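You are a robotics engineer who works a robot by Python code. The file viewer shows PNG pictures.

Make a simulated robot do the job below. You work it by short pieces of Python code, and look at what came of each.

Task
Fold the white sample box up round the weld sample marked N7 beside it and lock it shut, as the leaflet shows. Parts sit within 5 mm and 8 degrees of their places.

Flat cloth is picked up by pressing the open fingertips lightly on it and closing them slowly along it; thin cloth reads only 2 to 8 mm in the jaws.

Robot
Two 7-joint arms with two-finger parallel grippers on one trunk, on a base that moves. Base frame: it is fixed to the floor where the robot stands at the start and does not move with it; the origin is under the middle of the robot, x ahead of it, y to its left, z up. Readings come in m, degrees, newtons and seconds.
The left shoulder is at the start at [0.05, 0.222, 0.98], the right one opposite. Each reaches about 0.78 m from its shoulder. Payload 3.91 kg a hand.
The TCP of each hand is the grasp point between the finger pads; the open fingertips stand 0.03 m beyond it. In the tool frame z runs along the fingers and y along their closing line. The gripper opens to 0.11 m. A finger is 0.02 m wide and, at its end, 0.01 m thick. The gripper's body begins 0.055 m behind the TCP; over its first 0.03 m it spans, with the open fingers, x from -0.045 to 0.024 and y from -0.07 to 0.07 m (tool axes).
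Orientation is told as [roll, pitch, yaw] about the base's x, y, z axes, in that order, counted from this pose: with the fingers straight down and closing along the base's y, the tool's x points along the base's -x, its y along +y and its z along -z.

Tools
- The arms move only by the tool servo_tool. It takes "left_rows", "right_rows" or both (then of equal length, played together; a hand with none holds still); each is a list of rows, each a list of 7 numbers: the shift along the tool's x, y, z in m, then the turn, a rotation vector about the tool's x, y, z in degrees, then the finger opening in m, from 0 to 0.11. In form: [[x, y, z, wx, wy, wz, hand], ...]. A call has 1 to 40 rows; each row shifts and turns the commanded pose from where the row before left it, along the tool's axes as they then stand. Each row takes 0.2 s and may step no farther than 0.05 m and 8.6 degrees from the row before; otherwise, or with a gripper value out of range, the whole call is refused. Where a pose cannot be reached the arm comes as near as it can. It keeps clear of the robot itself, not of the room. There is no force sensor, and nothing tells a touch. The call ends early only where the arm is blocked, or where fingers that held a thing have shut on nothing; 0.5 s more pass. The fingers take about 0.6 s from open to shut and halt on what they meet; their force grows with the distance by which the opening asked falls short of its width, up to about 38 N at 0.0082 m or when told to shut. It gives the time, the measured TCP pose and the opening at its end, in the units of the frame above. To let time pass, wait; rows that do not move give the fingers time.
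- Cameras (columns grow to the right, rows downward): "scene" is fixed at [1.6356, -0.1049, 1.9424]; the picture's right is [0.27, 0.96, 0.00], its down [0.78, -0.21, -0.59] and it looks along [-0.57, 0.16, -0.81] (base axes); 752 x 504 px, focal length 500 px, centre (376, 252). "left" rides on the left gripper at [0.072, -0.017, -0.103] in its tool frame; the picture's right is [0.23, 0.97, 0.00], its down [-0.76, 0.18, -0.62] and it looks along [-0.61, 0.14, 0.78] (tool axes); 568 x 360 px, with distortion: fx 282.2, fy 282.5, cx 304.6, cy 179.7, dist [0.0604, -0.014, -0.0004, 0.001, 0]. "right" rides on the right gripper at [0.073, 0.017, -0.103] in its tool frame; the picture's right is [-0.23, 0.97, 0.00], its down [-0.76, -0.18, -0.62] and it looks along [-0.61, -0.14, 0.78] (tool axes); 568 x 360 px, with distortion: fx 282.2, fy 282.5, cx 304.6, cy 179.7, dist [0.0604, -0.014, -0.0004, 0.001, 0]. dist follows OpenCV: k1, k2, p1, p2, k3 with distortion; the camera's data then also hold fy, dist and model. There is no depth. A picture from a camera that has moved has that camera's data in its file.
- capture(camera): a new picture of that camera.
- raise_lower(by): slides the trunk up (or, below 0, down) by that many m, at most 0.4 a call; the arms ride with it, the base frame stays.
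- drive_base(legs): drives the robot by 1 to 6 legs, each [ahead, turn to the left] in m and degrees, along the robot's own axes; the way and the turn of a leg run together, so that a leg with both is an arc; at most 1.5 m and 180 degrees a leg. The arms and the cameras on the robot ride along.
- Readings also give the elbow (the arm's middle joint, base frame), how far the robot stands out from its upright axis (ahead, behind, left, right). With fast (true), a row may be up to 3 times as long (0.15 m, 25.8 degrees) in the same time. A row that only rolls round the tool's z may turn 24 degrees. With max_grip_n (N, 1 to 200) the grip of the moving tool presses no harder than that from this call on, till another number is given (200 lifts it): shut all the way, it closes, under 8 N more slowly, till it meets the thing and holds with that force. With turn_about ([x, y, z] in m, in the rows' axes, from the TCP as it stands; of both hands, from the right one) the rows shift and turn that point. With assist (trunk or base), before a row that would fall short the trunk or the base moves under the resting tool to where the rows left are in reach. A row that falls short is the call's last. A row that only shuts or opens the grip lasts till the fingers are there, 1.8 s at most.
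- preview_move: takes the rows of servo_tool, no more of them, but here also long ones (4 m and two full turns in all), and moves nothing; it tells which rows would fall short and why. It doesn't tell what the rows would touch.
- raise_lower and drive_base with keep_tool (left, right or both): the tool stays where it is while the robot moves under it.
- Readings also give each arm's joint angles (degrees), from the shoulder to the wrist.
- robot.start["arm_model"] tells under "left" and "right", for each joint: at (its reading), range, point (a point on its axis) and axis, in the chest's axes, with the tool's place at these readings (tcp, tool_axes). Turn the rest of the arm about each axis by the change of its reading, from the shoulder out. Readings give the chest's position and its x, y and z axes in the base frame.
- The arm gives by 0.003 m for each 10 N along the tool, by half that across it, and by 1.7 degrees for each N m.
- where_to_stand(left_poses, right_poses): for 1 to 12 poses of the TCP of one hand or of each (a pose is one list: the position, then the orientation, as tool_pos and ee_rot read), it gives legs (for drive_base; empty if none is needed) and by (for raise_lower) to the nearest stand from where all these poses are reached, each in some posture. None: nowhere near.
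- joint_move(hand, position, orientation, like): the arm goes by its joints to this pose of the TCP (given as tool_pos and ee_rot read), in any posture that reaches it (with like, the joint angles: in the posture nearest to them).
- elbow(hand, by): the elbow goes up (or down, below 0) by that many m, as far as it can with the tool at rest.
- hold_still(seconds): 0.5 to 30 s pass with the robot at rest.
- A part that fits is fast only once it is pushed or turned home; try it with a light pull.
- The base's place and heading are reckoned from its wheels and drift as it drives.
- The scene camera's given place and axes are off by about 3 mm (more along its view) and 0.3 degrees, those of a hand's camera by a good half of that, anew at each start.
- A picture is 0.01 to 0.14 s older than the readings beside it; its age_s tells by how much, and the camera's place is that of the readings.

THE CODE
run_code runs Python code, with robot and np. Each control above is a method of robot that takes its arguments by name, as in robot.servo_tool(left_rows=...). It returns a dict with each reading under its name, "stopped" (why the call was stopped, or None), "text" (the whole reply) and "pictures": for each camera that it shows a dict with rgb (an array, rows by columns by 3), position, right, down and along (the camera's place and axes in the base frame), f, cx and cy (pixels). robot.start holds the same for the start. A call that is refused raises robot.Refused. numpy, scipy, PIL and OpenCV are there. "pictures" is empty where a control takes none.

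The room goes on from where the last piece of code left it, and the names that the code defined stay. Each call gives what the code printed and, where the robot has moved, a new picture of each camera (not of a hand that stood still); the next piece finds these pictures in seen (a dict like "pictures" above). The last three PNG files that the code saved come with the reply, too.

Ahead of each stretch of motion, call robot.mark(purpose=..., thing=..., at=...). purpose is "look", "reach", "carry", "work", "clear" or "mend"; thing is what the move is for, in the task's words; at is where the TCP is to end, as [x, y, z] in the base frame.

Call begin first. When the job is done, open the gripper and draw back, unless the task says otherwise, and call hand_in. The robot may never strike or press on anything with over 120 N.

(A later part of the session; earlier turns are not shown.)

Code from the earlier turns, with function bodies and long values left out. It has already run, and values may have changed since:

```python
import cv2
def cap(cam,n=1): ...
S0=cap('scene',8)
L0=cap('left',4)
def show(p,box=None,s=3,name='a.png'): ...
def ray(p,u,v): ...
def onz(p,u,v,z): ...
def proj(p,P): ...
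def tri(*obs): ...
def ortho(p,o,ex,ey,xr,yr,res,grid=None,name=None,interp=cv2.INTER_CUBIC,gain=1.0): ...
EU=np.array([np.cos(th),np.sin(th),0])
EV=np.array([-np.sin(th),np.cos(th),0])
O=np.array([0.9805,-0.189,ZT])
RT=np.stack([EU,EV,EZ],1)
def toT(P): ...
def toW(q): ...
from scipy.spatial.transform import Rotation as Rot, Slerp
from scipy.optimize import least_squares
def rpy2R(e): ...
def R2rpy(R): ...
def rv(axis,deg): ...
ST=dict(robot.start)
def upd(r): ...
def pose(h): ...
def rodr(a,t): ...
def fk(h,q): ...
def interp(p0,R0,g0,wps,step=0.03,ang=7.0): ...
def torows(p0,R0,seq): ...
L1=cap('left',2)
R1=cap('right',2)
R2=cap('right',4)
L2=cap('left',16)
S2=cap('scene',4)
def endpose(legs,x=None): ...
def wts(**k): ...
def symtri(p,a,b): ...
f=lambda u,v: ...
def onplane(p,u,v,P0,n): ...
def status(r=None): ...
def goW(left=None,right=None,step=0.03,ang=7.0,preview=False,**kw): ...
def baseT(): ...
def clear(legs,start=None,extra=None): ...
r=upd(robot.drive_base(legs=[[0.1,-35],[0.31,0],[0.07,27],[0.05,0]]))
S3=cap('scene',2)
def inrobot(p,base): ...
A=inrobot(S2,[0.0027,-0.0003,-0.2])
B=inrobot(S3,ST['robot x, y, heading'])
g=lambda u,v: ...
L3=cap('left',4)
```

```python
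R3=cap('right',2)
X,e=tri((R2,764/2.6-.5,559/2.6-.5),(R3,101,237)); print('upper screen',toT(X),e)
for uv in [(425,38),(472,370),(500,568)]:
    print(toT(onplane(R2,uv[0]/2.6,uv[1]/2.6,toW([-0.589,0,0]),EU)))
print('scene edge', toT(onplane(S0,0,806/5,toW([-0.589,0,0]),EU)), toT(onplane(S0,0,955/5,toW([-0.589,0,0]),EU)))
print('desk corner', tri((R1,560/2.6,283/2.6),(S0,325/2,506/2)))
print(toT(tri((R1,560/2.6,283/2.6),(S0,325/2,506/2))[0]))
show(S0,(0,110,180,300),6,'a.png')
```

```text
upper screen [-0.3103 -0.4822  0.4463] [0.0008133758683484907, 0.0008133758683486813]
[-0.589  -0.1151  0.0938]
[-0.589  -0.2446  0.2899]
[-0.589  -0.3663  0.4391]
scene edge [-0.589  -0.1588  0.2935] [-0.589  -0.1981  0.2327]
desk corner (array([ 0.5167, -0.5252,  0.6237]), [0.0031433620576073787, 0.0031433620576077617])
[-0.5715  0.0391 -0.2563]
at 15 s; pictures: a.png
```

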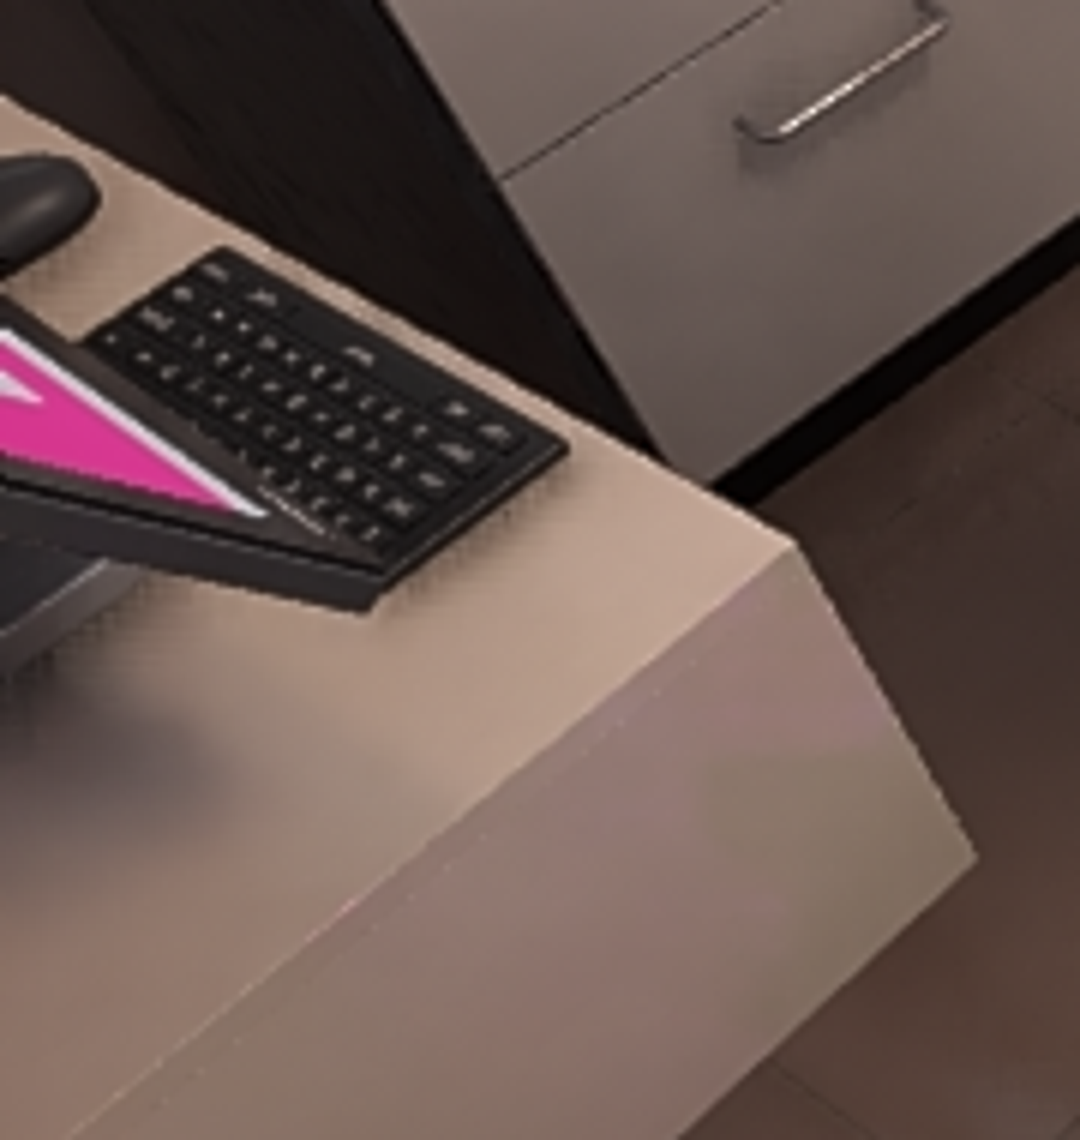

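```python
robot.mark(purpose='reach',thing='weld sample N7',at=[float(x) for x in toW([0.09,0.15,0.49])])
r=upd(robot.drive_base(legs=[[0,-43],[0.08,0],[0,91],[0.07,0]])); status(r)
```

```text
STOPPED: stopped in leg 3: the robot was blocked (the scanner: something stands in the base's way); the commanded pose is now the measured one
left T [-0.176  -0.1473  0.4506] rpyT [ -0.1 -15.  -78.6] w 0.1099 q [144.4, 36.2, -102.7, 83.4, -59.7, 104.6, -132.1] elb [-0.0301  0.1074  0.5023]
right T [-0.431  -0.2463  0.4888] rpyT [  0.1 -33.3 -84.2] w 0.11 q [147.8, 16.7, -106.1, 73.4, -66.7, 91.2, -122.6] elb [-0.6889 -0.0313  0.5414]
t 21.8 base [-0.4406  0.2307] -78.8 chest z 1.1803 out [0.498, 0.293, 0.451, 0.359]
at 22 s; pictures: scene, right, left
```

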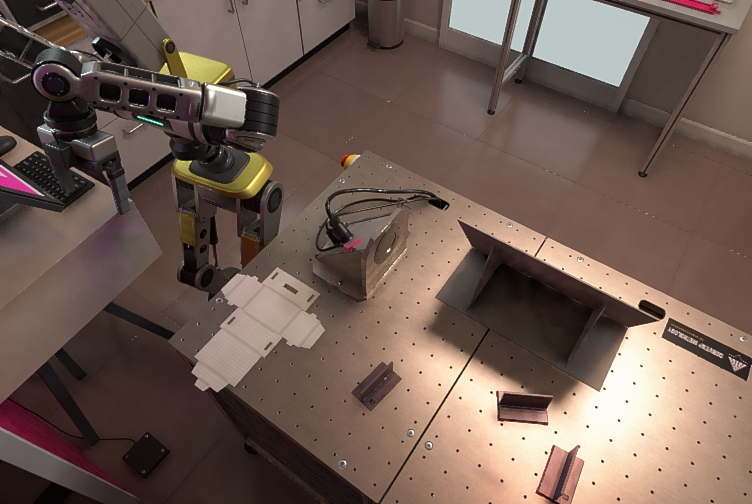

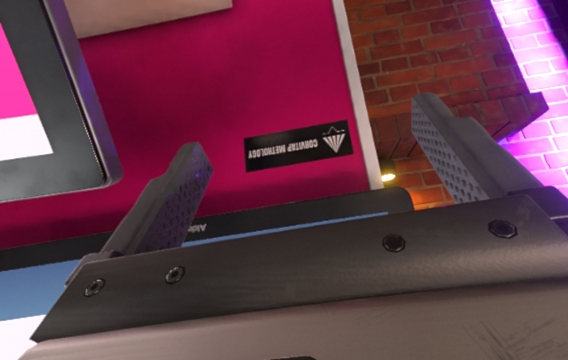

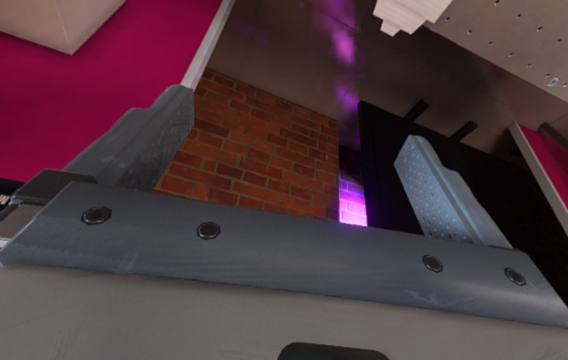

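```python
legs=[[-0.04,14],[0,15],[0.112,50]]
clear(legs)
robot.mark(purpose='reach',thing='weld sample N7',at=[float(x) for x in toW([0.11,0.14,0.49])])
r=upd(robot.drive_base(legs=legs)); status(r)
```

```text
[-0.355  0.223  0.15 ] {('relb', 'mon'): -0.032, ('rhand', 'mon'): 0.072, ('rsh', 'mon'): 0.075, ('wFL', 'table'): 0.069, ('wFR', 'desk'): 0.015, ('wBR', 'desk'): 0.019, ('kL', 'table'): 0.056, ('kR', 'table'): 0.061, ('kR', 'desk'): 0.006, ('hipBR', 'desk'): 0.06, ('rearR', 'desk'): 0.057}
STOPPED: stopped in leg 3: the robot was blocked (the scanner: something stands in the base's way); the commanded pose is now the measured one
left T [0.0053 0.1309 0.4502] rpyT [ -0.2 -15.  -38.8] w 0.1099 q [144.3, 36.2, -102.6, 83.4, -59.8, 104.6, -132.1] elb [-0.0429  0.4199  0.5022]
right T [-0.1266 -0.1067  0.4906] rpyT [  0.1 -33.3 -44.4] w 0.11 q [147.8, 16.7, -106.0, 73.4, -66.8, 91.2, -122.5] elb [-0.4613 -0.1088  0.5437]
t 27.4 base [-0.4407  0.2492] -39.6 chest z 1.1811 out [0.498, 0.293, 0.451, 0.359]
at 27 s; pictures: scene, right, left
```

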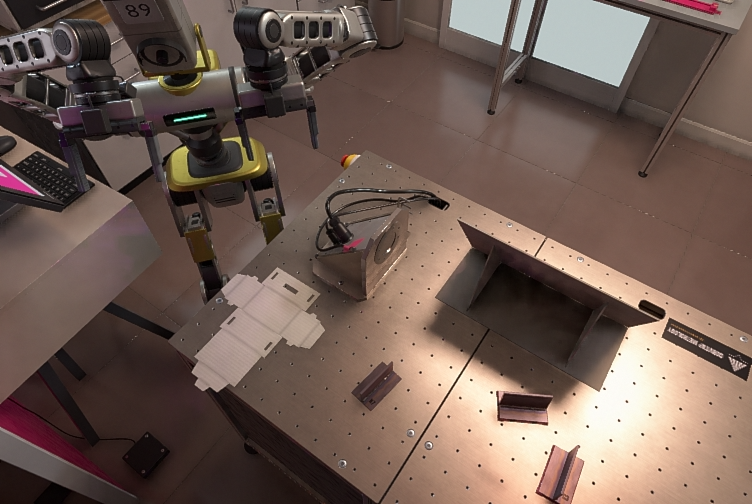

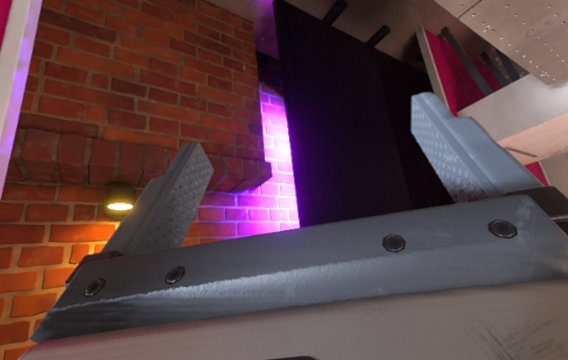

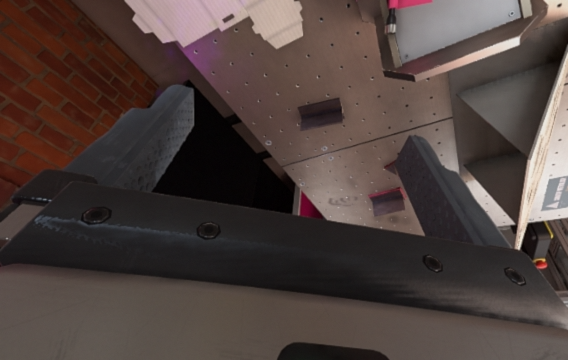

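```python
L4=cap('left',2)
robot.mark(purpose='reach',thing='weld sample N7',at=[float(x) for x in toW([0.02,0.37,0.49])])
r=upd(robot.drive_base(legs=[[-0.007,8],[0,55]])); status(r)
```

```text
left T [-0.1407  0.5998  0.4496] rpyT [ -0.3 -15.   24.9] w 0.1099 q [144.2, 36.2, -102.4, 83.4, -59.8, 104.7, -132.0] elb [-0.4213  0.6866  0.5007]
right T [0.0144 0.3762 0.4898] rpyT [  0.  -33.3  19.2] w 0.11 q [147.7, 16.7, -105.9, 73.5, -66.9, 91.3, -122.5] elb [-0.1339  0.0796  0.5422]
t 31.2 base [-0.4466  0.2567] 24.4 chest z 1.1796 out [0.498, 0.293, 0.451, 0.359]
at 31 s; pictures: scene, right, left
```

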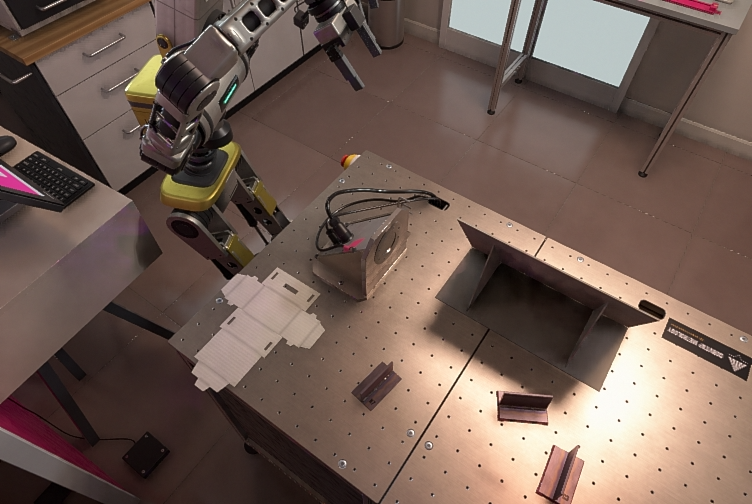

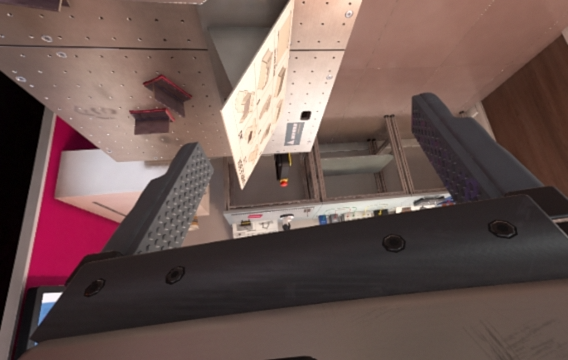

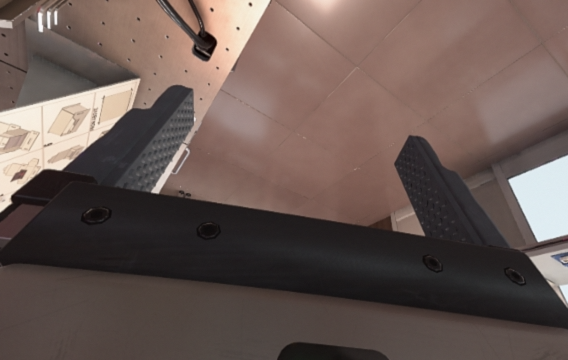

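```python
def TR(roll,pitch,yaw): return rpy2R([roll,pitch,yaw])
def go(left=None,right=None,**kw):
    cv=lambda ws: None if not ws else [(toW(w[0]),RT@w[1],*w[2:]) for w in ws]
    return goW(cv(left),cv(right),**kw)
def mark(purpose,thing,at): robot.mark(purpose=purpose,thing=thing,at=[float(x) for x in toW(at)])
def poseT(h):
    p,R=pose(h); return toT(p),RT.T@R
def capH(h,n=3):
    p=cap(h,n); p['tool']=pose(h); p['hand']=h; p['w']=ST[h+'_gripper_width']; return p
w=[([-0.02,0.16,0.36],TR(0,-20,12),0.11),([-0.04,0.02,0.16],TR(0,-4,5),0.11)]
go(right=w,step=0.045,preview=True)
mark('reach','weld sample N7',[0.32,-0.013,0.035])
go(right=w,step=0.045)
R5=capH('right'); show(R5,None,2.6,'a.png')
_=ortho(R5,O,EU,EV,(-0.15,0.5),(-0.28,0.2),0.0005,0.05,'b.png')
```

```text
12 every row is in reach
left T [-0.1411  0.5997  0.4499] rpyT [ -0.3 -15.1  24.8] w 0.1099 q [144.2, 36.3, -102.4, 83.6, -59.8, 104.7, -132.0] elb [-0.4213  0.6866  0.5007]
right T [-0.0392  0.0186  0.1586] rpyT [ 0.2 -4.3  5. ] w 0.11 q [132.8, 102.6, -116.4, 134.2, -88.6, 104.5, -127.1] elb [-0.2129 -0.2073  0.2647]
t 34.0 base [-0.4466  0.2567] 24.4 chest z 1.1817 out [0.448, 0.293, 0.451, 0.581]
at 34 s; pictures: scene, right, a.png, b.png
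```

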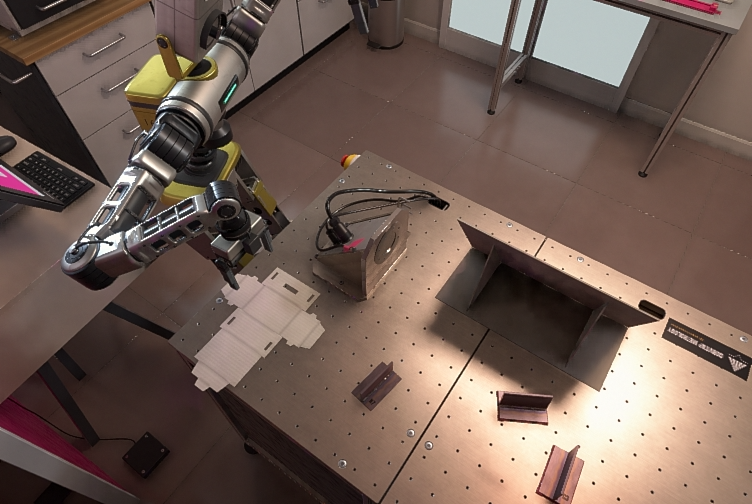

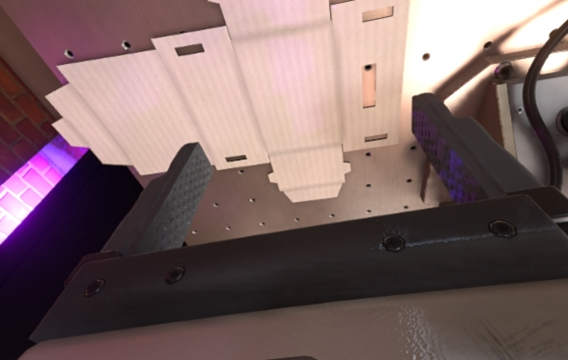

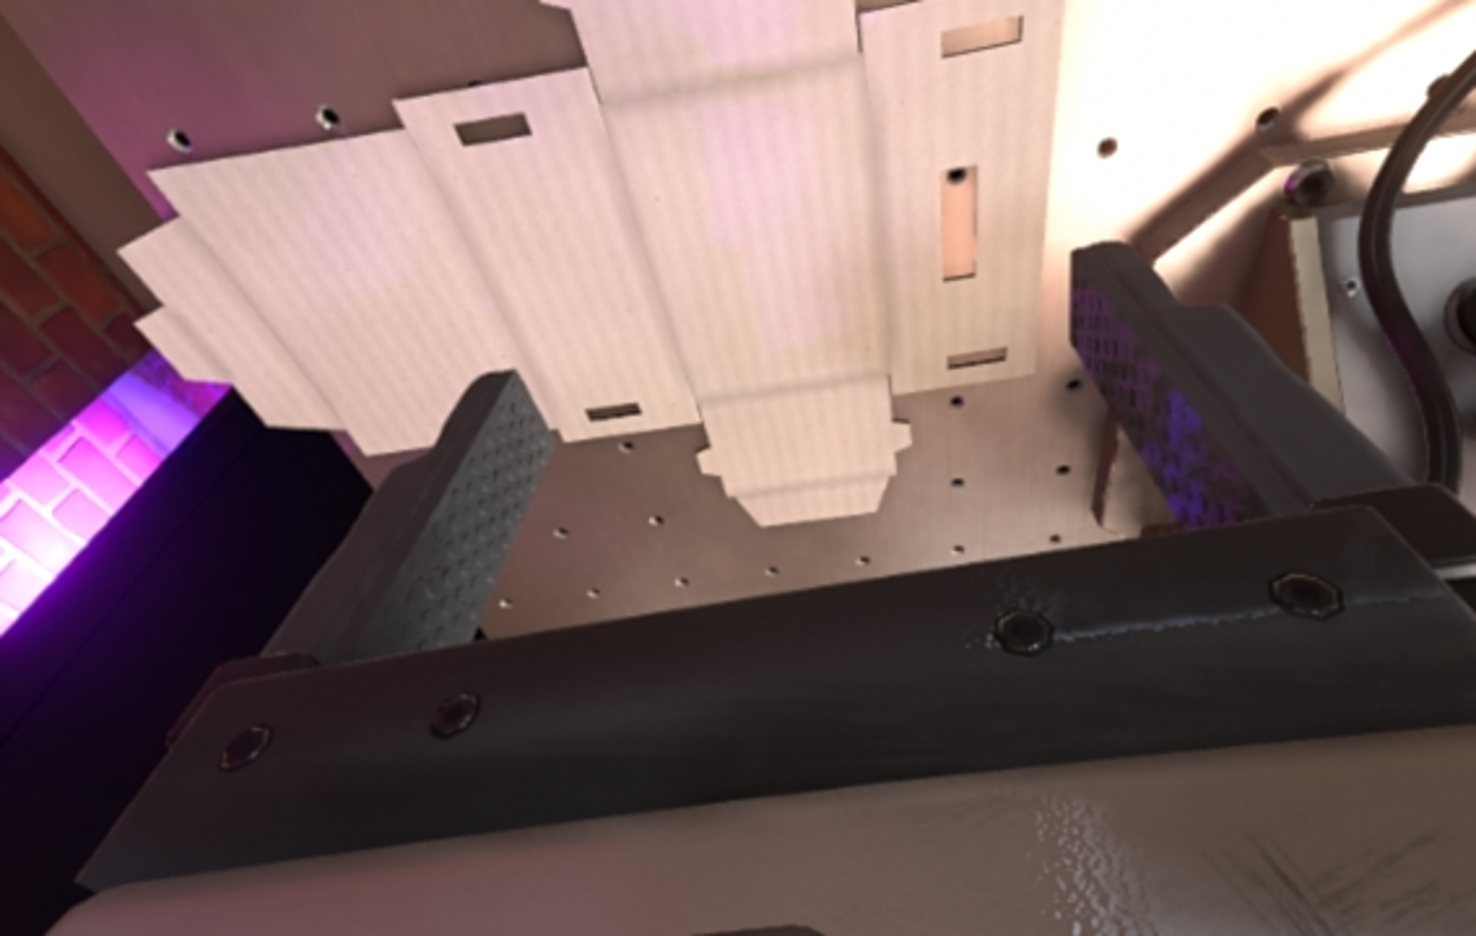

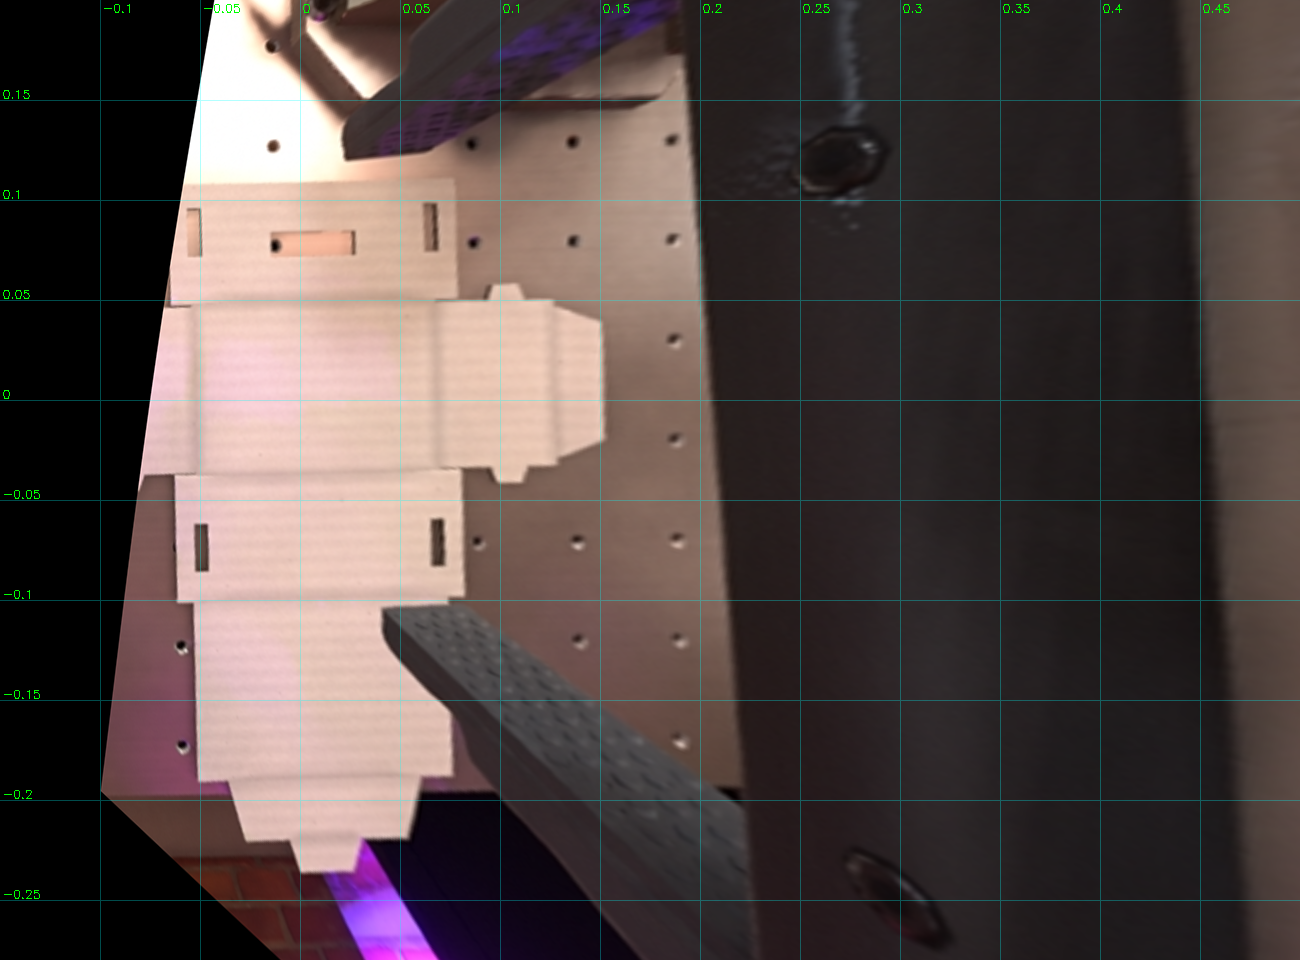

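```python
HOLES=np.array([[-0.1168+0.05*i,-0.1803+0.05*j,0] for i in range(24) for j in range(16)])
E1,E2,E3=np.eye(3)
def camT(p):
    q=dict(p); q['position']=toT(p['position'])
    for k in ('right','down','along'): q[k]=RT.T@np.array(p[k])
    M=np.stack([q['right'],q['down'],q['along']],1); U,_,Vt=np.linalg.svd(M); M=U@Vt
    q['right'],q['down'],q['along']=M.T
    return q
def movecam(p,x,about=None):
    q=dict(p); R=Rot.from_rotvec(x[3:6]).as_matrix(); c=p['position'] if about is None else about
    q['position']=c+R@(p['position']-c)+x[:3]
    for k in ('right','down','along'): q[k]=R@p[k]
    return q
def findholes(p,rad=0.014,maxd=0.7):
    out=[]; H_,W_=p['rgb'].shape[:2]; uv=proj(p,HOLES); res=0.00025
    n=int(0.0065/res); yy,xx=np.mgrid[-n:n+1,-n:n+1]; rr=np.hypot(xx,yy)*res
    tm=np.clip((0.0033-rr)/0.001+0.5,0,1).astype(np.float32)
    for P,(a,b) in zip(HOLES,uv):
        if not(8<a<W_-8 and 6<b<H_-8) or np.linalg.norm(P-p['position'])>maxd: continue
        w=rad+0.0065
        im=ortho(p,P,E1,E2,(-w,w+res/2),(-w-res/2,w),res).astype(np.float32).mean(2)
        bg=cv2.medianBlur(im.astype(np.uint8),61).astype(np.float32)
        d=np.clip(np.abs(im-bg)/(0.3*bg+3),0,1).astype(np.float32)
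        m=cv2.matchTemplate(d,tm,cv2.TM_CCOEFF_NORMED); _,s,_,l=cv2.minMaxLoc(m)
        cx,cy=l[0]+n,l[1]+n
        if s>0.72 and d[cy-8:cy+9,cx-8:cx+9].mean()>0.3 and d[cy-n:cy+n+1,cx-n:cx+n+1][rr>0.0055].mean()<0.2:
            Q=P+np.array([-w+cx*res,w-cy*res,0]); out.append((P,proj(p,Q[None])[0],s))
    return out
def pnp(p,rad=0.014,maxd=0.7,prior=(0.01,0.02),verbose=True):
    obs=findholes(p,rad,maxd)
    if len(obs)<3: print('few holes',len(obs)); return p,obs
    P=np.array([o[0] for o in obs]); uv=np.array([o[1] for o in obs])
    fn=lambda x: np.r_[(proj(movecam(p,x),P)-uv).ravel()/0.3,x[:3]/prior[0],x[3:]/prior[1]]
    s=least_squares(fn,np.zeros(6),loss='soft_l1',x_scale=0.001)
    s=least_squares(fn,s.x,loss='cauchy',x_scale=0.001)
    q=movecam(p,s.x); e=np.linalg.norm(proj(q,P)-uv,axis=1)
    if verbose: print('holes',len(obs),'med err',round(float(np.median(e)),2),'bad',int((e>1).sum()),'dpos mm',s.x[:3]*1000,'drot',np.degrees(s.x[3:]))
    return q,[o for o,k in zip(obs,e) if k<1]
ScT,so=pnp(camT(S0),0.005,2.0,prior=(0.003,0.005))
def capS(n=2):
    q=dict(ScT); q['rgb']=cap('scene',n)['rgb']; return q
R5T,o5=pnp(camT(R5)); R5T,o5=pnp(R5T,0.003)
print(R5T['position']-camT(R5)['position'])
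L4T,_=pnp(camT(L4)); L3T,_=pnp(camT(L3)); L1T,_=pnp(camT(L1)); L0T,_=pnp(camT(L0))
a=ortho(R5T,[0,0,0.0015],E1,E2,(-0.16,0.16),(-0.25,0.13),0.0003,0.02,'a.png')
b=ortho(ScT,[0,0,0.0015],E1,E2,(-0.16,0.16),(-0.25,0.13),0.0003,0.02,'b.png')
# fingertip corners in the tool frame
def camTool(p):
    q=dict(p); t,R=p['tool']; q['position']=R.T@(np.array(p['position'])-t)
    for k in ('right','down','along'): q[k]=R.T@np.array(p[k])
    return q
c=camTool(R5); print({k:c[k] for k in ('position','right','down','along')})
print(proj(c,np.array([[0.01,0.055,0.03],[-0.01,0.055,0.03],[0.01,-0.055,0.03],[-0.01,-0.055,0.03],[0.01,0.065,0.03],[0.01,-0.065,0.03]])))
im=np.hstack([R3['rgb'][130:230,140:230],R3['rgb'][80:180,400:490]]); show(im,None,8,'c.png')
```

```text
holes 170 med err 0.26 bad 0 dpos mm [-0.9483 -1.6495 -2.3881] drot [ 0.1735 -0.1031  0.1577]
holes 20 med err 0.43 bad 4 dpos mm [-5.5252 -6.7858 -0.8846] drot [ 0.2223 -0.2637 -0.8156]
holes 17 med err 0.32 bad 1 dpos mm [-0.0709  0.3653 -0.1875] drot [-0.0496 -0.0257 -0.0266]
[-0.0056 -0.0064 -0.0011]
holes 26 med err 0.49 bad 6 dpos mm [ 0.8401 -9.0556  0.1498] drot [ 0.902  -0.5001 -0.2815]
holes 24 med err 0.46 bad 4 dpos mm [-0.4768 -3.7739 -3.5941] drot [ 0.4944 -0.7833 -0.0755]
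holes 14 med err 0.19 bad 1 dpos mm [-1.3061  1.5154  0.7053] drot [ 0.1156 -0.4629 -0.0402]
holes 16 med err 0.18 bad 1 dpos mm [-1.2477 -0.4435 -3.32  ] drot [ 0.318  -0.5669  0.0116]
{'position': array([ 0.0714,  0.0185, -0.1034]), 'right': array([-0.228 ,  0.9736, -0.0007]), 'down': array([-0.7628, -0.1791, -0.6213]), 'along': array([-0.6049, -0.1411,  0.7836])}
[[408.3792  90.3103]
 [408.3357 127.1897]
 [196.7064 136.779 ]
 [212.8642 166.4913]
 [430.5953  85.205 ]
 [179.3496 140.4038]]
at 34 s; pictures: a.png, b.png, c.png
```

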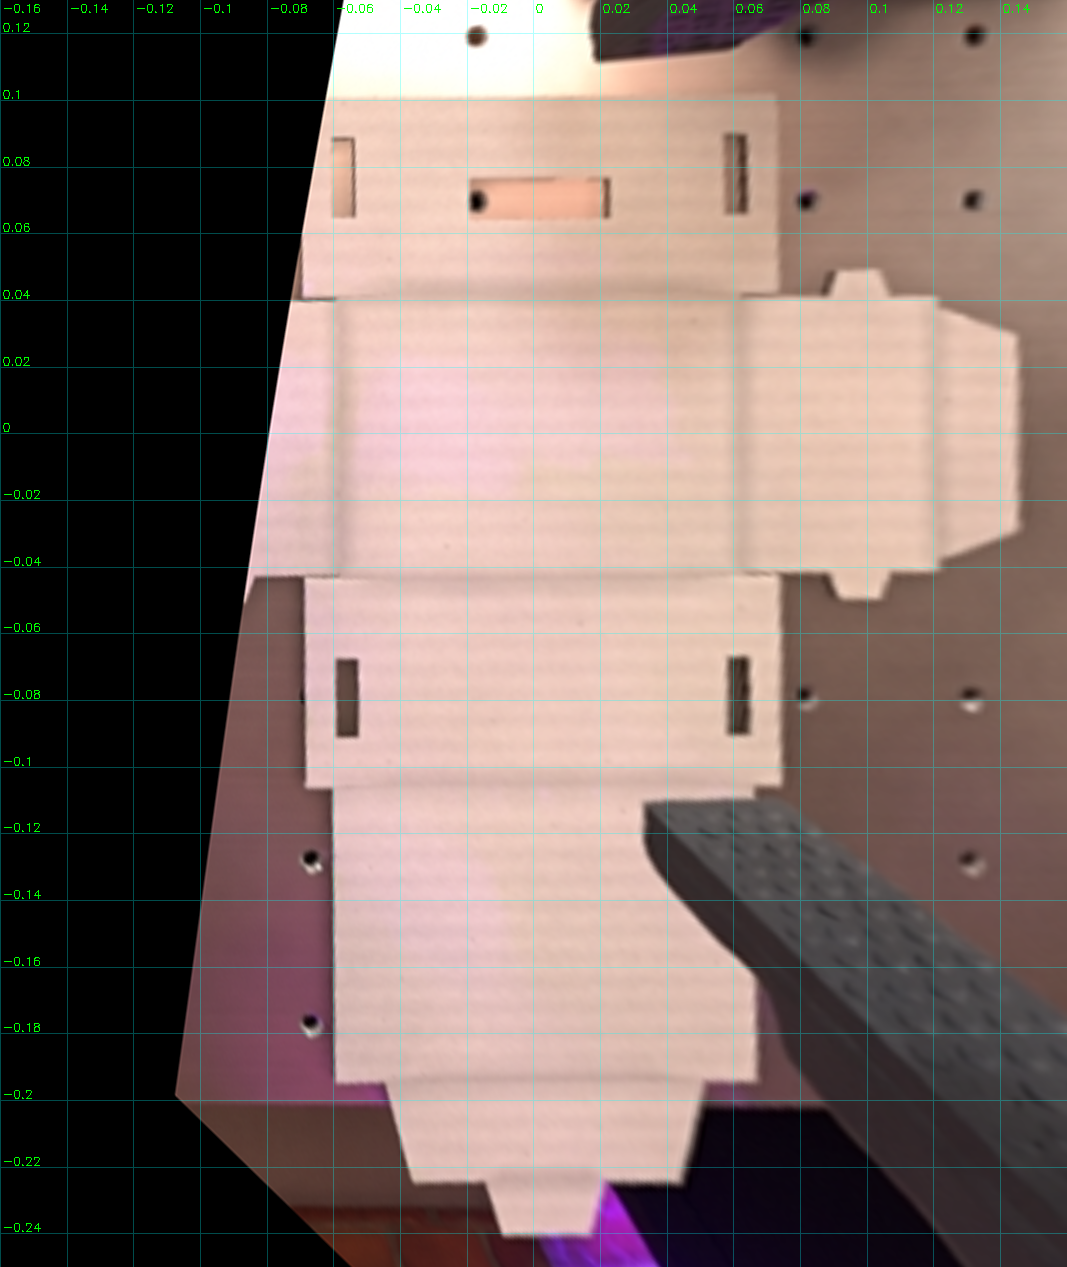

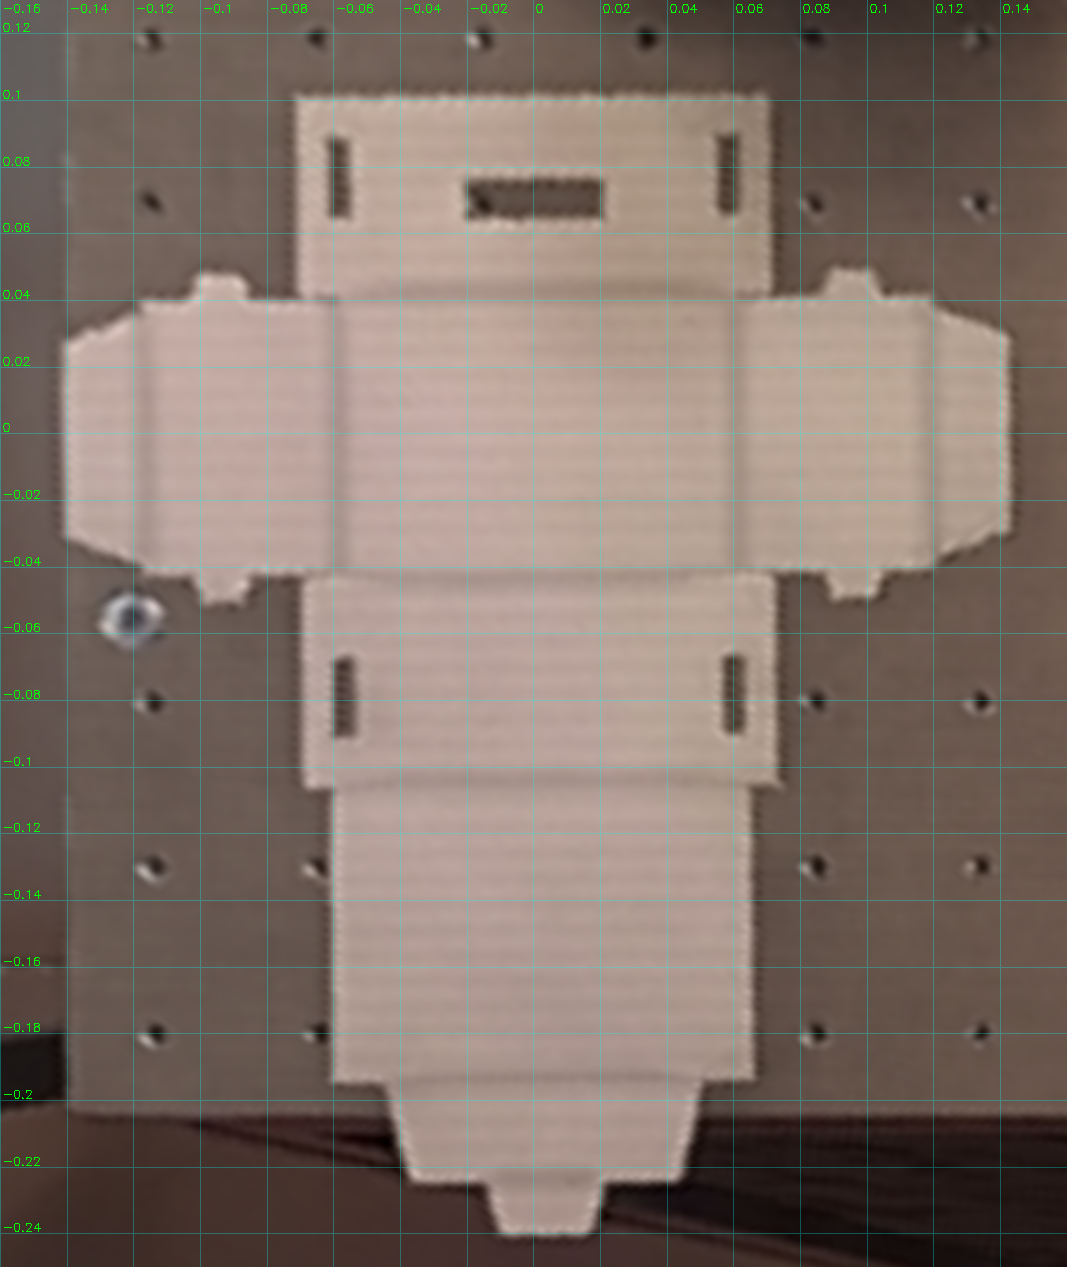

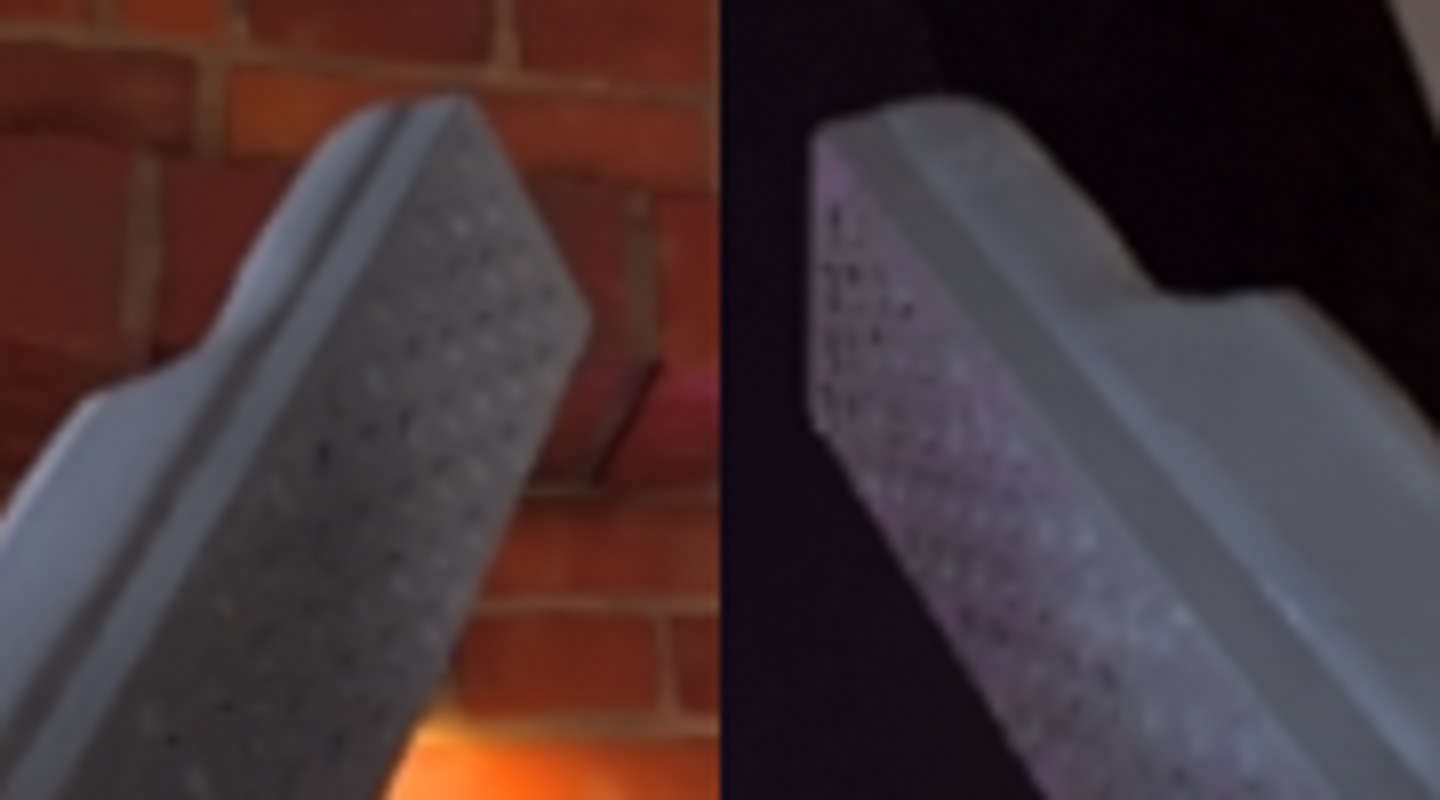

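```python
MN={}
for h in ('left','right'):
    p=robot.start['pictures'][h]; t=np.array(robot.start[h+'_tool_pos']); R=rpy2R(robot.start[h+'_ee_rot'])
    M=R.T@np.stack([p['right'],p['down'],p['along']],1); U,_,Vt=np.linalg.svd(M)
    MN[h]=(R.T@(p['position']-t),U@Vt); print(h,MN[h])
def mountcam(h,M=None):
    M=M or MN
    q=dict(robot.start['pictures'][h]); q['position']=M[h][0]; q['right'],q['down'],q['along']=M[h][1].T; return q
TIP=np.array([[0.01,0.055,0.03],[-0.01,0.055,0.03],[0.01,-0.055,0.03],[-0.01,-0.055,0.03]])
for h in MN: print(proj(mountcam(h),TIP))
im=np.hstack([L0['rgb'][70:170,140:230],L0['rgb'][115:215,370:460]]); show(np.clip(im*1.6,0,255).astype(np.uint8),None,8,'c.png')
im=np.hstack([L2['rgb'][70:170,140:230],L2['rgb'][115:215,370:460]]); show(np.clip(im*1.6,0,255).astype(np.uint8),None,8,'b.png')
show(R5,(200,0,420,170),7,'a.png')
```

```text
left (array([ 0.0721, -0.0162, -0.1035]), array([[ 0.2281, -0.7617, -0.6065],
       [ 0.9736,  0.1762,  0.1448],
       [-0.0034, -0.6235,  0.7818]]))
right (array([ 0.0728,  0.0183, -0.1028]), array([[-0.2274, -0.7617, -0.6067],
       [ 0.9738, -0.1773, -0.1425],
       [ 0.001 , -0.6232,  0.7821]]))
[[406.8704 135.8205]
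 [391.1187 165.5241]
 [194.7562  89.8227]
 [195.3212 126.7114]]
[[409.7158  92.7713]
 [409.525  129.3552]
 [198.2804 138.5981]
 [214.2713 168.0627]]
at 34 s; pictures: c.png, b.png, a.png
```

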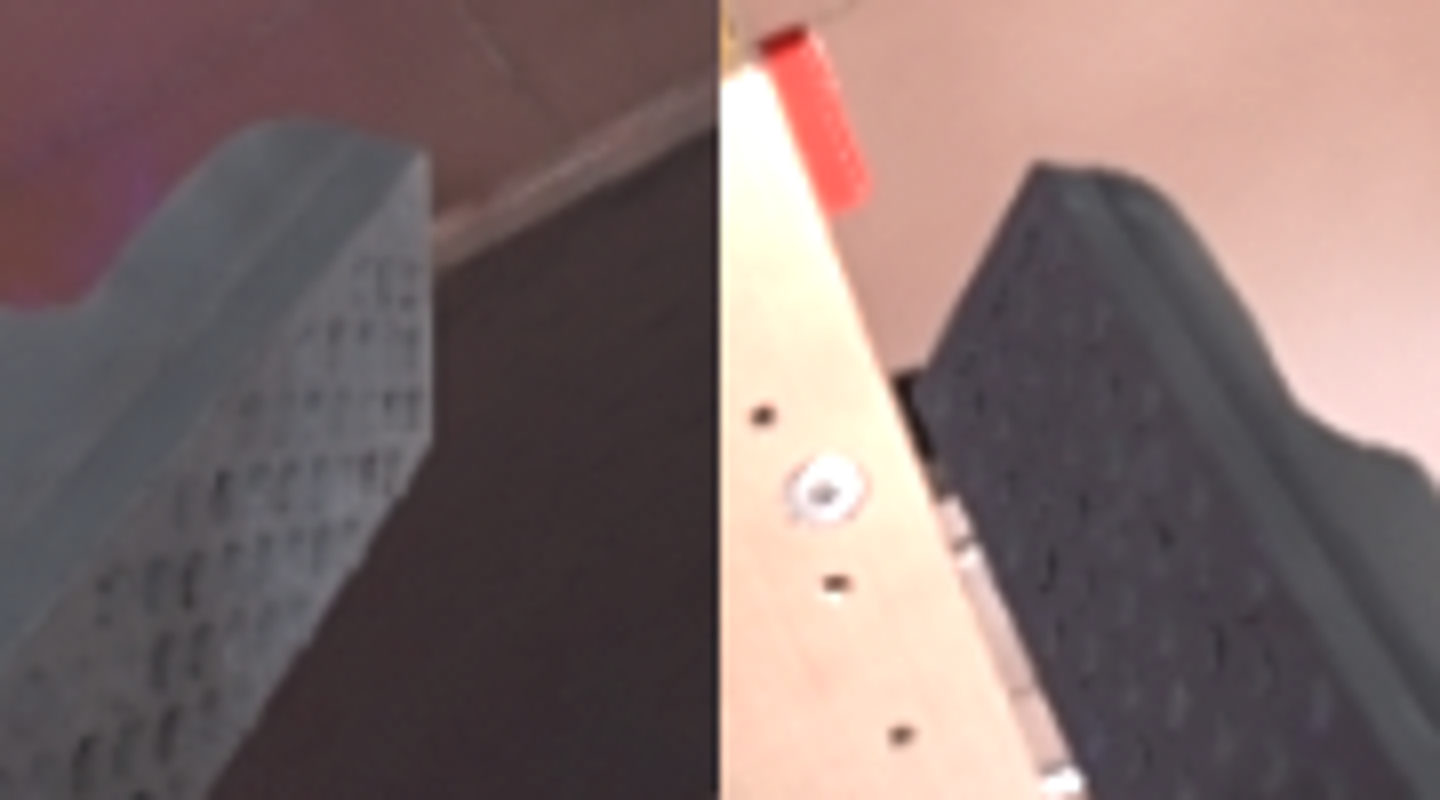

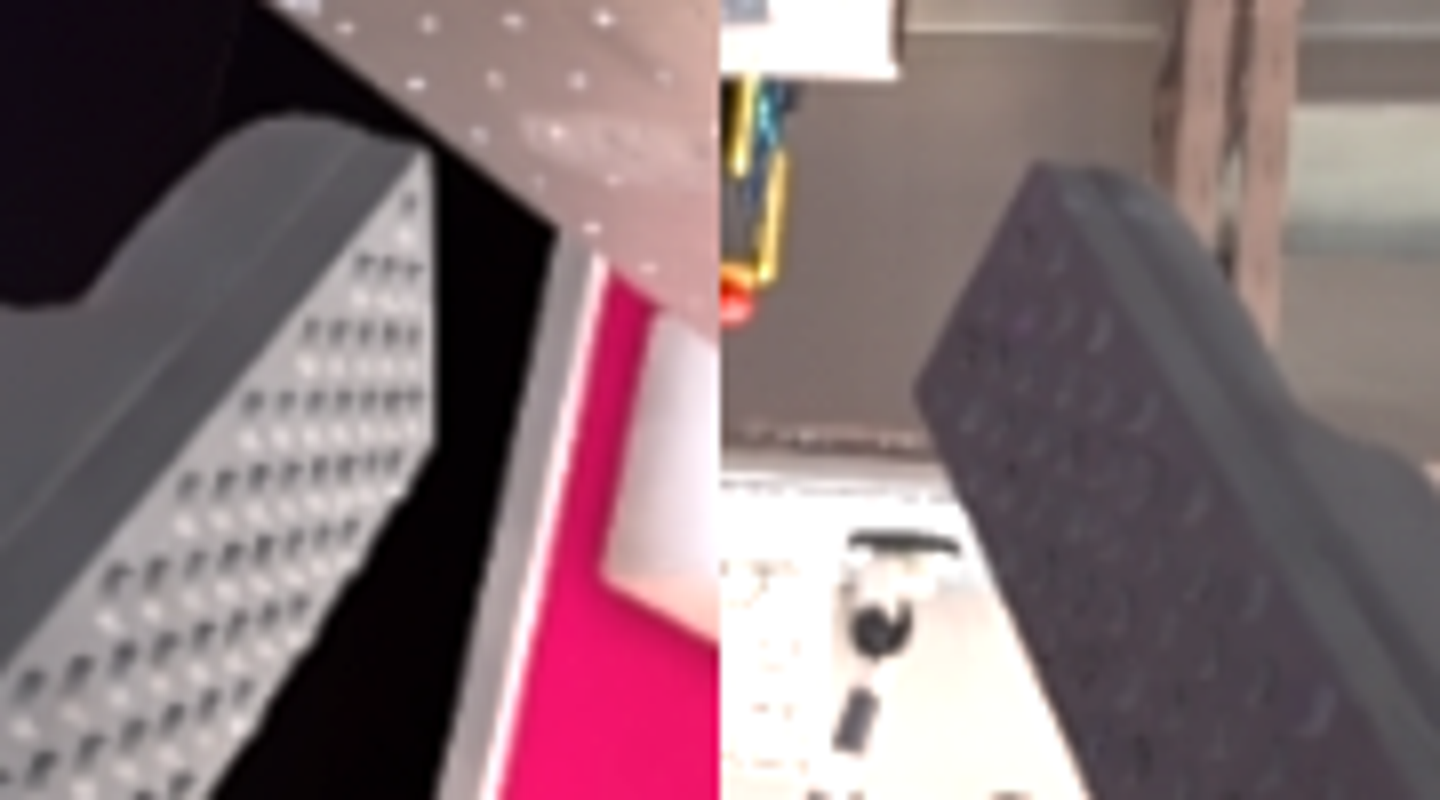

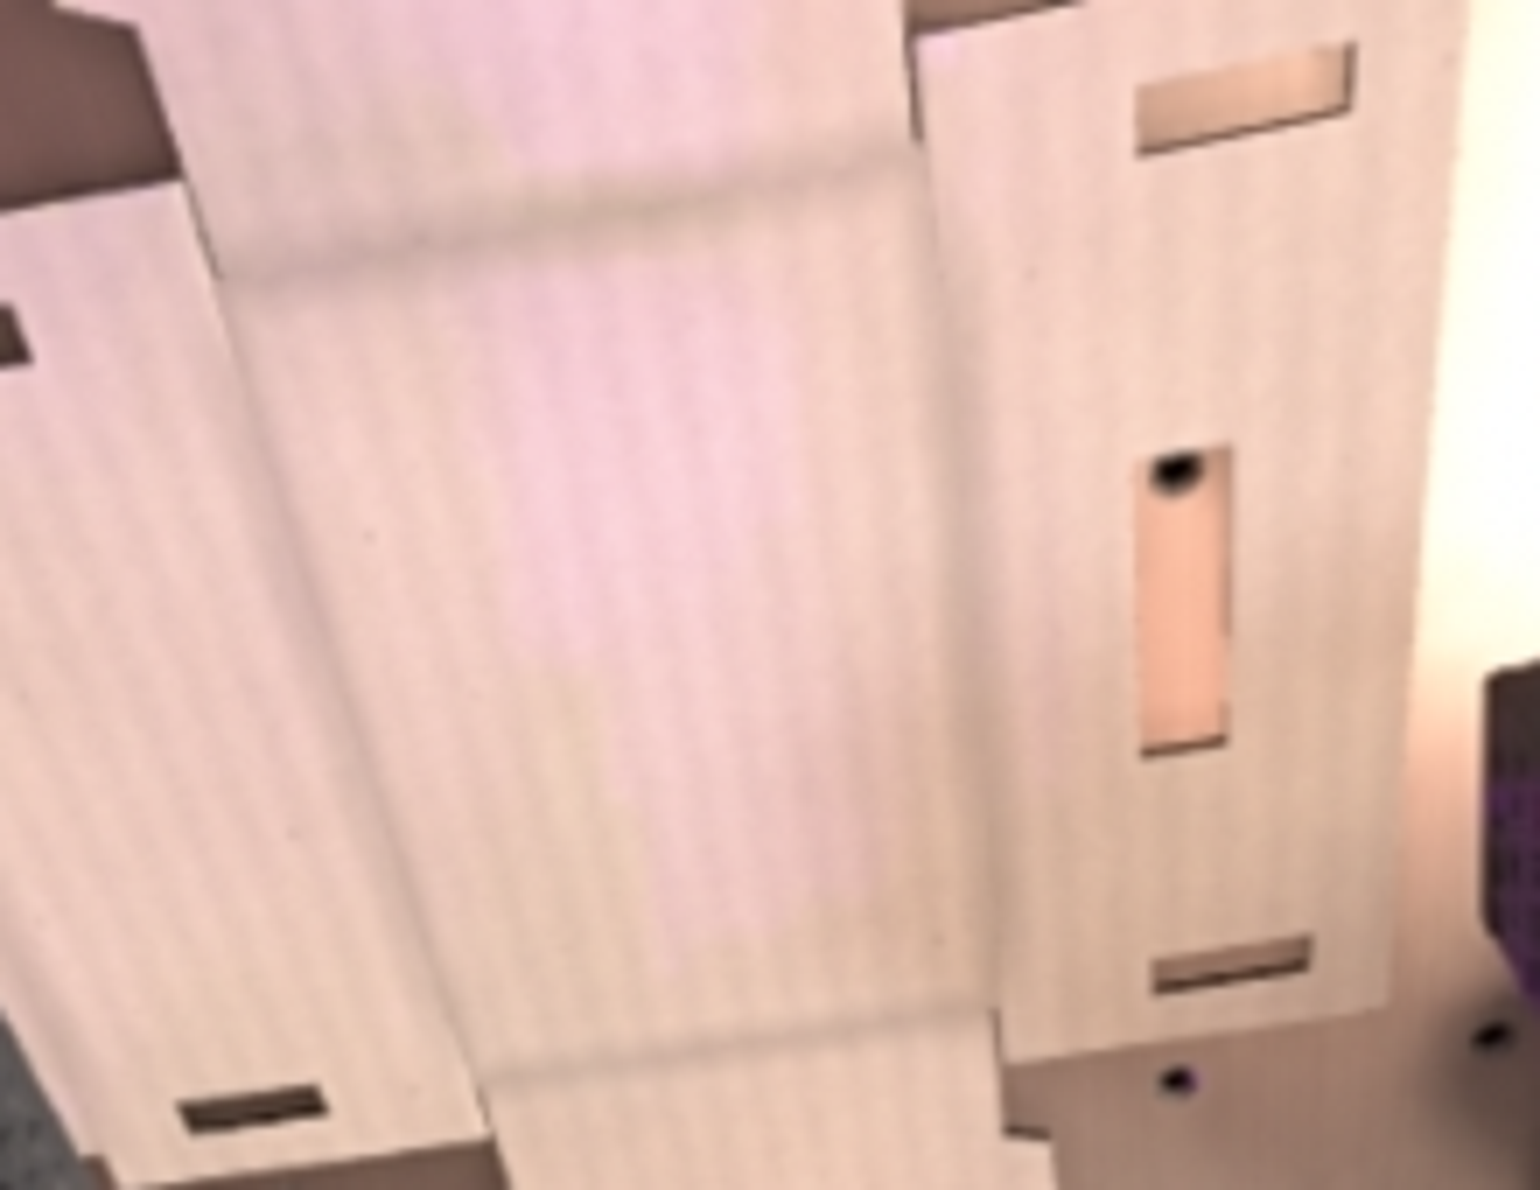

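```python
def orth(M):
    U,_,Vt=np.linalg.svd(M); return U@Vt
MN={'left':(np.array([0.0724,-0.017,-0.1032]),orth(np.array([[0.2281,0.9737,0],[-0.7616,0.1784,-0.6229],[-0.6065,0.1421,0.7823]]).T)),
    'right':(np.array([0.0726,0.017,-0.1030]),orth(np.array([[-0.2281,0.9737,0],[-0.7616,-0.1784,-0.6229],[-0.6065,-0.1421,0.7823]]).T))}
print([robot.start['pictures']['right'][k] for k in ('position','right','down','along')])
TIPUV={'right':np.array([[411.4,95.8],[410.8,132.3],[197.8,140.8],[213.8,170.2]]),'left':np.array([[408.9,134.3],[393.4,163.8],[193.2,88],[193.9,124.8]])}
MT={}
for h in MN:
    c=mountcam(h)
    s=least_squares(lambda x:np.r_[(proj(movecam(c,x),TIP)-TIPUV[h]).ravel()/0.4,x[:3]/0.002,x[3:]/0.003],np.zeros(6),x_scale=1e-3)
    q=movecam(c,s.x); MT[h]=(q['position'],np.stack([q['right'],q['down'],q['along']],1)); print(h,s.x[:3]*1000,np.degrees(s.x[3:]),s.fun[:8]*0.4)
def toolfrom(p,h):
    M=orth(np.stack([p['right'],p['down'],p['along']],1)); R=M@MN[h][1].T; return np.array(p['position'])-R@MN[h][0],R
def fixcam(p,h):
    q=dict(p); t,R=p['toolx'] if 'toolx' in p else toolfrom(p,h); q['toolx']=(t,R); q['hand']=h
    q['position']=t+R@MT[h][0]; q['right'],q['down'],q['along']=(R@MT[h][1]).T; return q
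def capH(h,n=3):
    p=fixcam(cap(h,n),h); p['w']=ST[h+'_gripper_width']; return camT(p)
def pose(h): return toolfrom(cap(h,1),h)
def reT(p): return camT(fixcam(p,p['hand']))
def calib(pics,rad=0.012,apply=True,zs=0.002):
    global O,RT,EU,EV
    data=[]
    for p in pics:
        p=reT(p); q,obs=pnp(p,rad,verbose=False); q,obs=pnp(q,0.003,verbose=False)
        if len(obs)>=3: data.append((p,np.array([o[0] for o in obs]),np.array([o[1] for o in obs])))
    fn=lambda x: np.r_[np.concatenate([(proj(movecam(p,np.r_[x[:3],0,0,x[3]],np.zeros(3)),P)-uv).ravel()/0.5 for p,P,uv in data]),x[2]/zs,x[3]/0.02]
    s=least_squares(fn,np.zeros(4),loss='soft_l1',x_scale=1e-3)
    print('calib n',[len(d[1]) for d in data],'d mm',s.x[:3]*1000,'yaw',round(np.degrees(s.x[3]),2),'rms px',round(float(np.sqrt(np.mean(s.fun[:-2]**2))*0.5),2))
    if apply:
        Rz=rv([0,0,1],np.degrees(s.x[3])); RT=RT@Rz.T; O=O-RT@s.x[:3]; EU,EV=RT[:,0],RT[:,1]
R5=fixcam(R5,'right'); calib([R5]); print(O)
print(poseT('right')[0],toT(ST['right_tool_pos']))
_=ortho(ScT,[0.32,-0.013,0.004],E1,E2,(-0.08,0.08),(-0.08,0.08),0.00015,0.01,'a.png',gain=1.6)
SC=np.array([0.3205,-0.013,0.038]); RG=TR(0,-33,-8.3)
w=[(SC-RG[:,2]*0.085+[0,0,0.005],RG,0.11)]
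go(right=w+[(SC,RG,0.11)],preview=True)
go(right=w,step=0.04)
R6=capH('right'); show(R6,None,2.6,'b.png')
calib([R6],apply=False); calib([R5,R6],apply=False)
```

```text
[array([ 0.2106, -0.1733,  1.2523]), array([0.2292, 0.9734, 0.0011]), array([ 0.7603, -0.1797,  0.6242]), array([ 0.6078, -0.1421, -0.7813])]
left [-1.9257  1.4737  1.2164] [-0.1058 -0.0598  0.172 ] [ 0.1462 -0.2566 -0.4416  0.5528  0.0636 -0.516   0.2081  0.3406]
right [0.6491 0.9275 2.0806] [ 0.0769  0.019  -0.2096] [-0.1397 -0.217   0.0344 -0.0734  0.0499  0.0741  0.0905  0.2199]
calib n [17] d mm [-4.1891 -8.2603  2.0805] yaw -1.04 rms px 0.37
[ 0.9783 -0.18    0.8779]
[-0.0421  0.0127  0.161 ] [-0.043   0.0111  0.1607]
14 every row is in reach
left T [-0.1353  0.5939  0.4514] rpyT [ -0.2 -15.   23.6] w 0.1099 q [144.3, 36.2, -102.4, 83.3, -59.8, 104.8, -132.1] elb [-0.412   0.683   0.5032]
right T [ 0.2751 -0.0071  0.1141] rpyT [ -0.3 -32.9  -8. ] w 0.11 q [109.2, 64.7, -124.1, 75.5, -103.1, 52.4, -130.2] elb [-0.0774 -0.1142  0.3379]
t 36.3 base [-0.446   0.2565] 24.4 chest z 1.1791 out [0.611, 0.293, 0.451, 0.593]
calib n [35] d mm [-1.7216  2.0549 -1.8234] yaw 0.04 rms px 0.48
calib n [17, 35] d mm [-1.2149  0.286  -1.809 ] yaw 0.22 rms px 0.99
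at 36 s; pictures: scene, right, a.png, b.png
```

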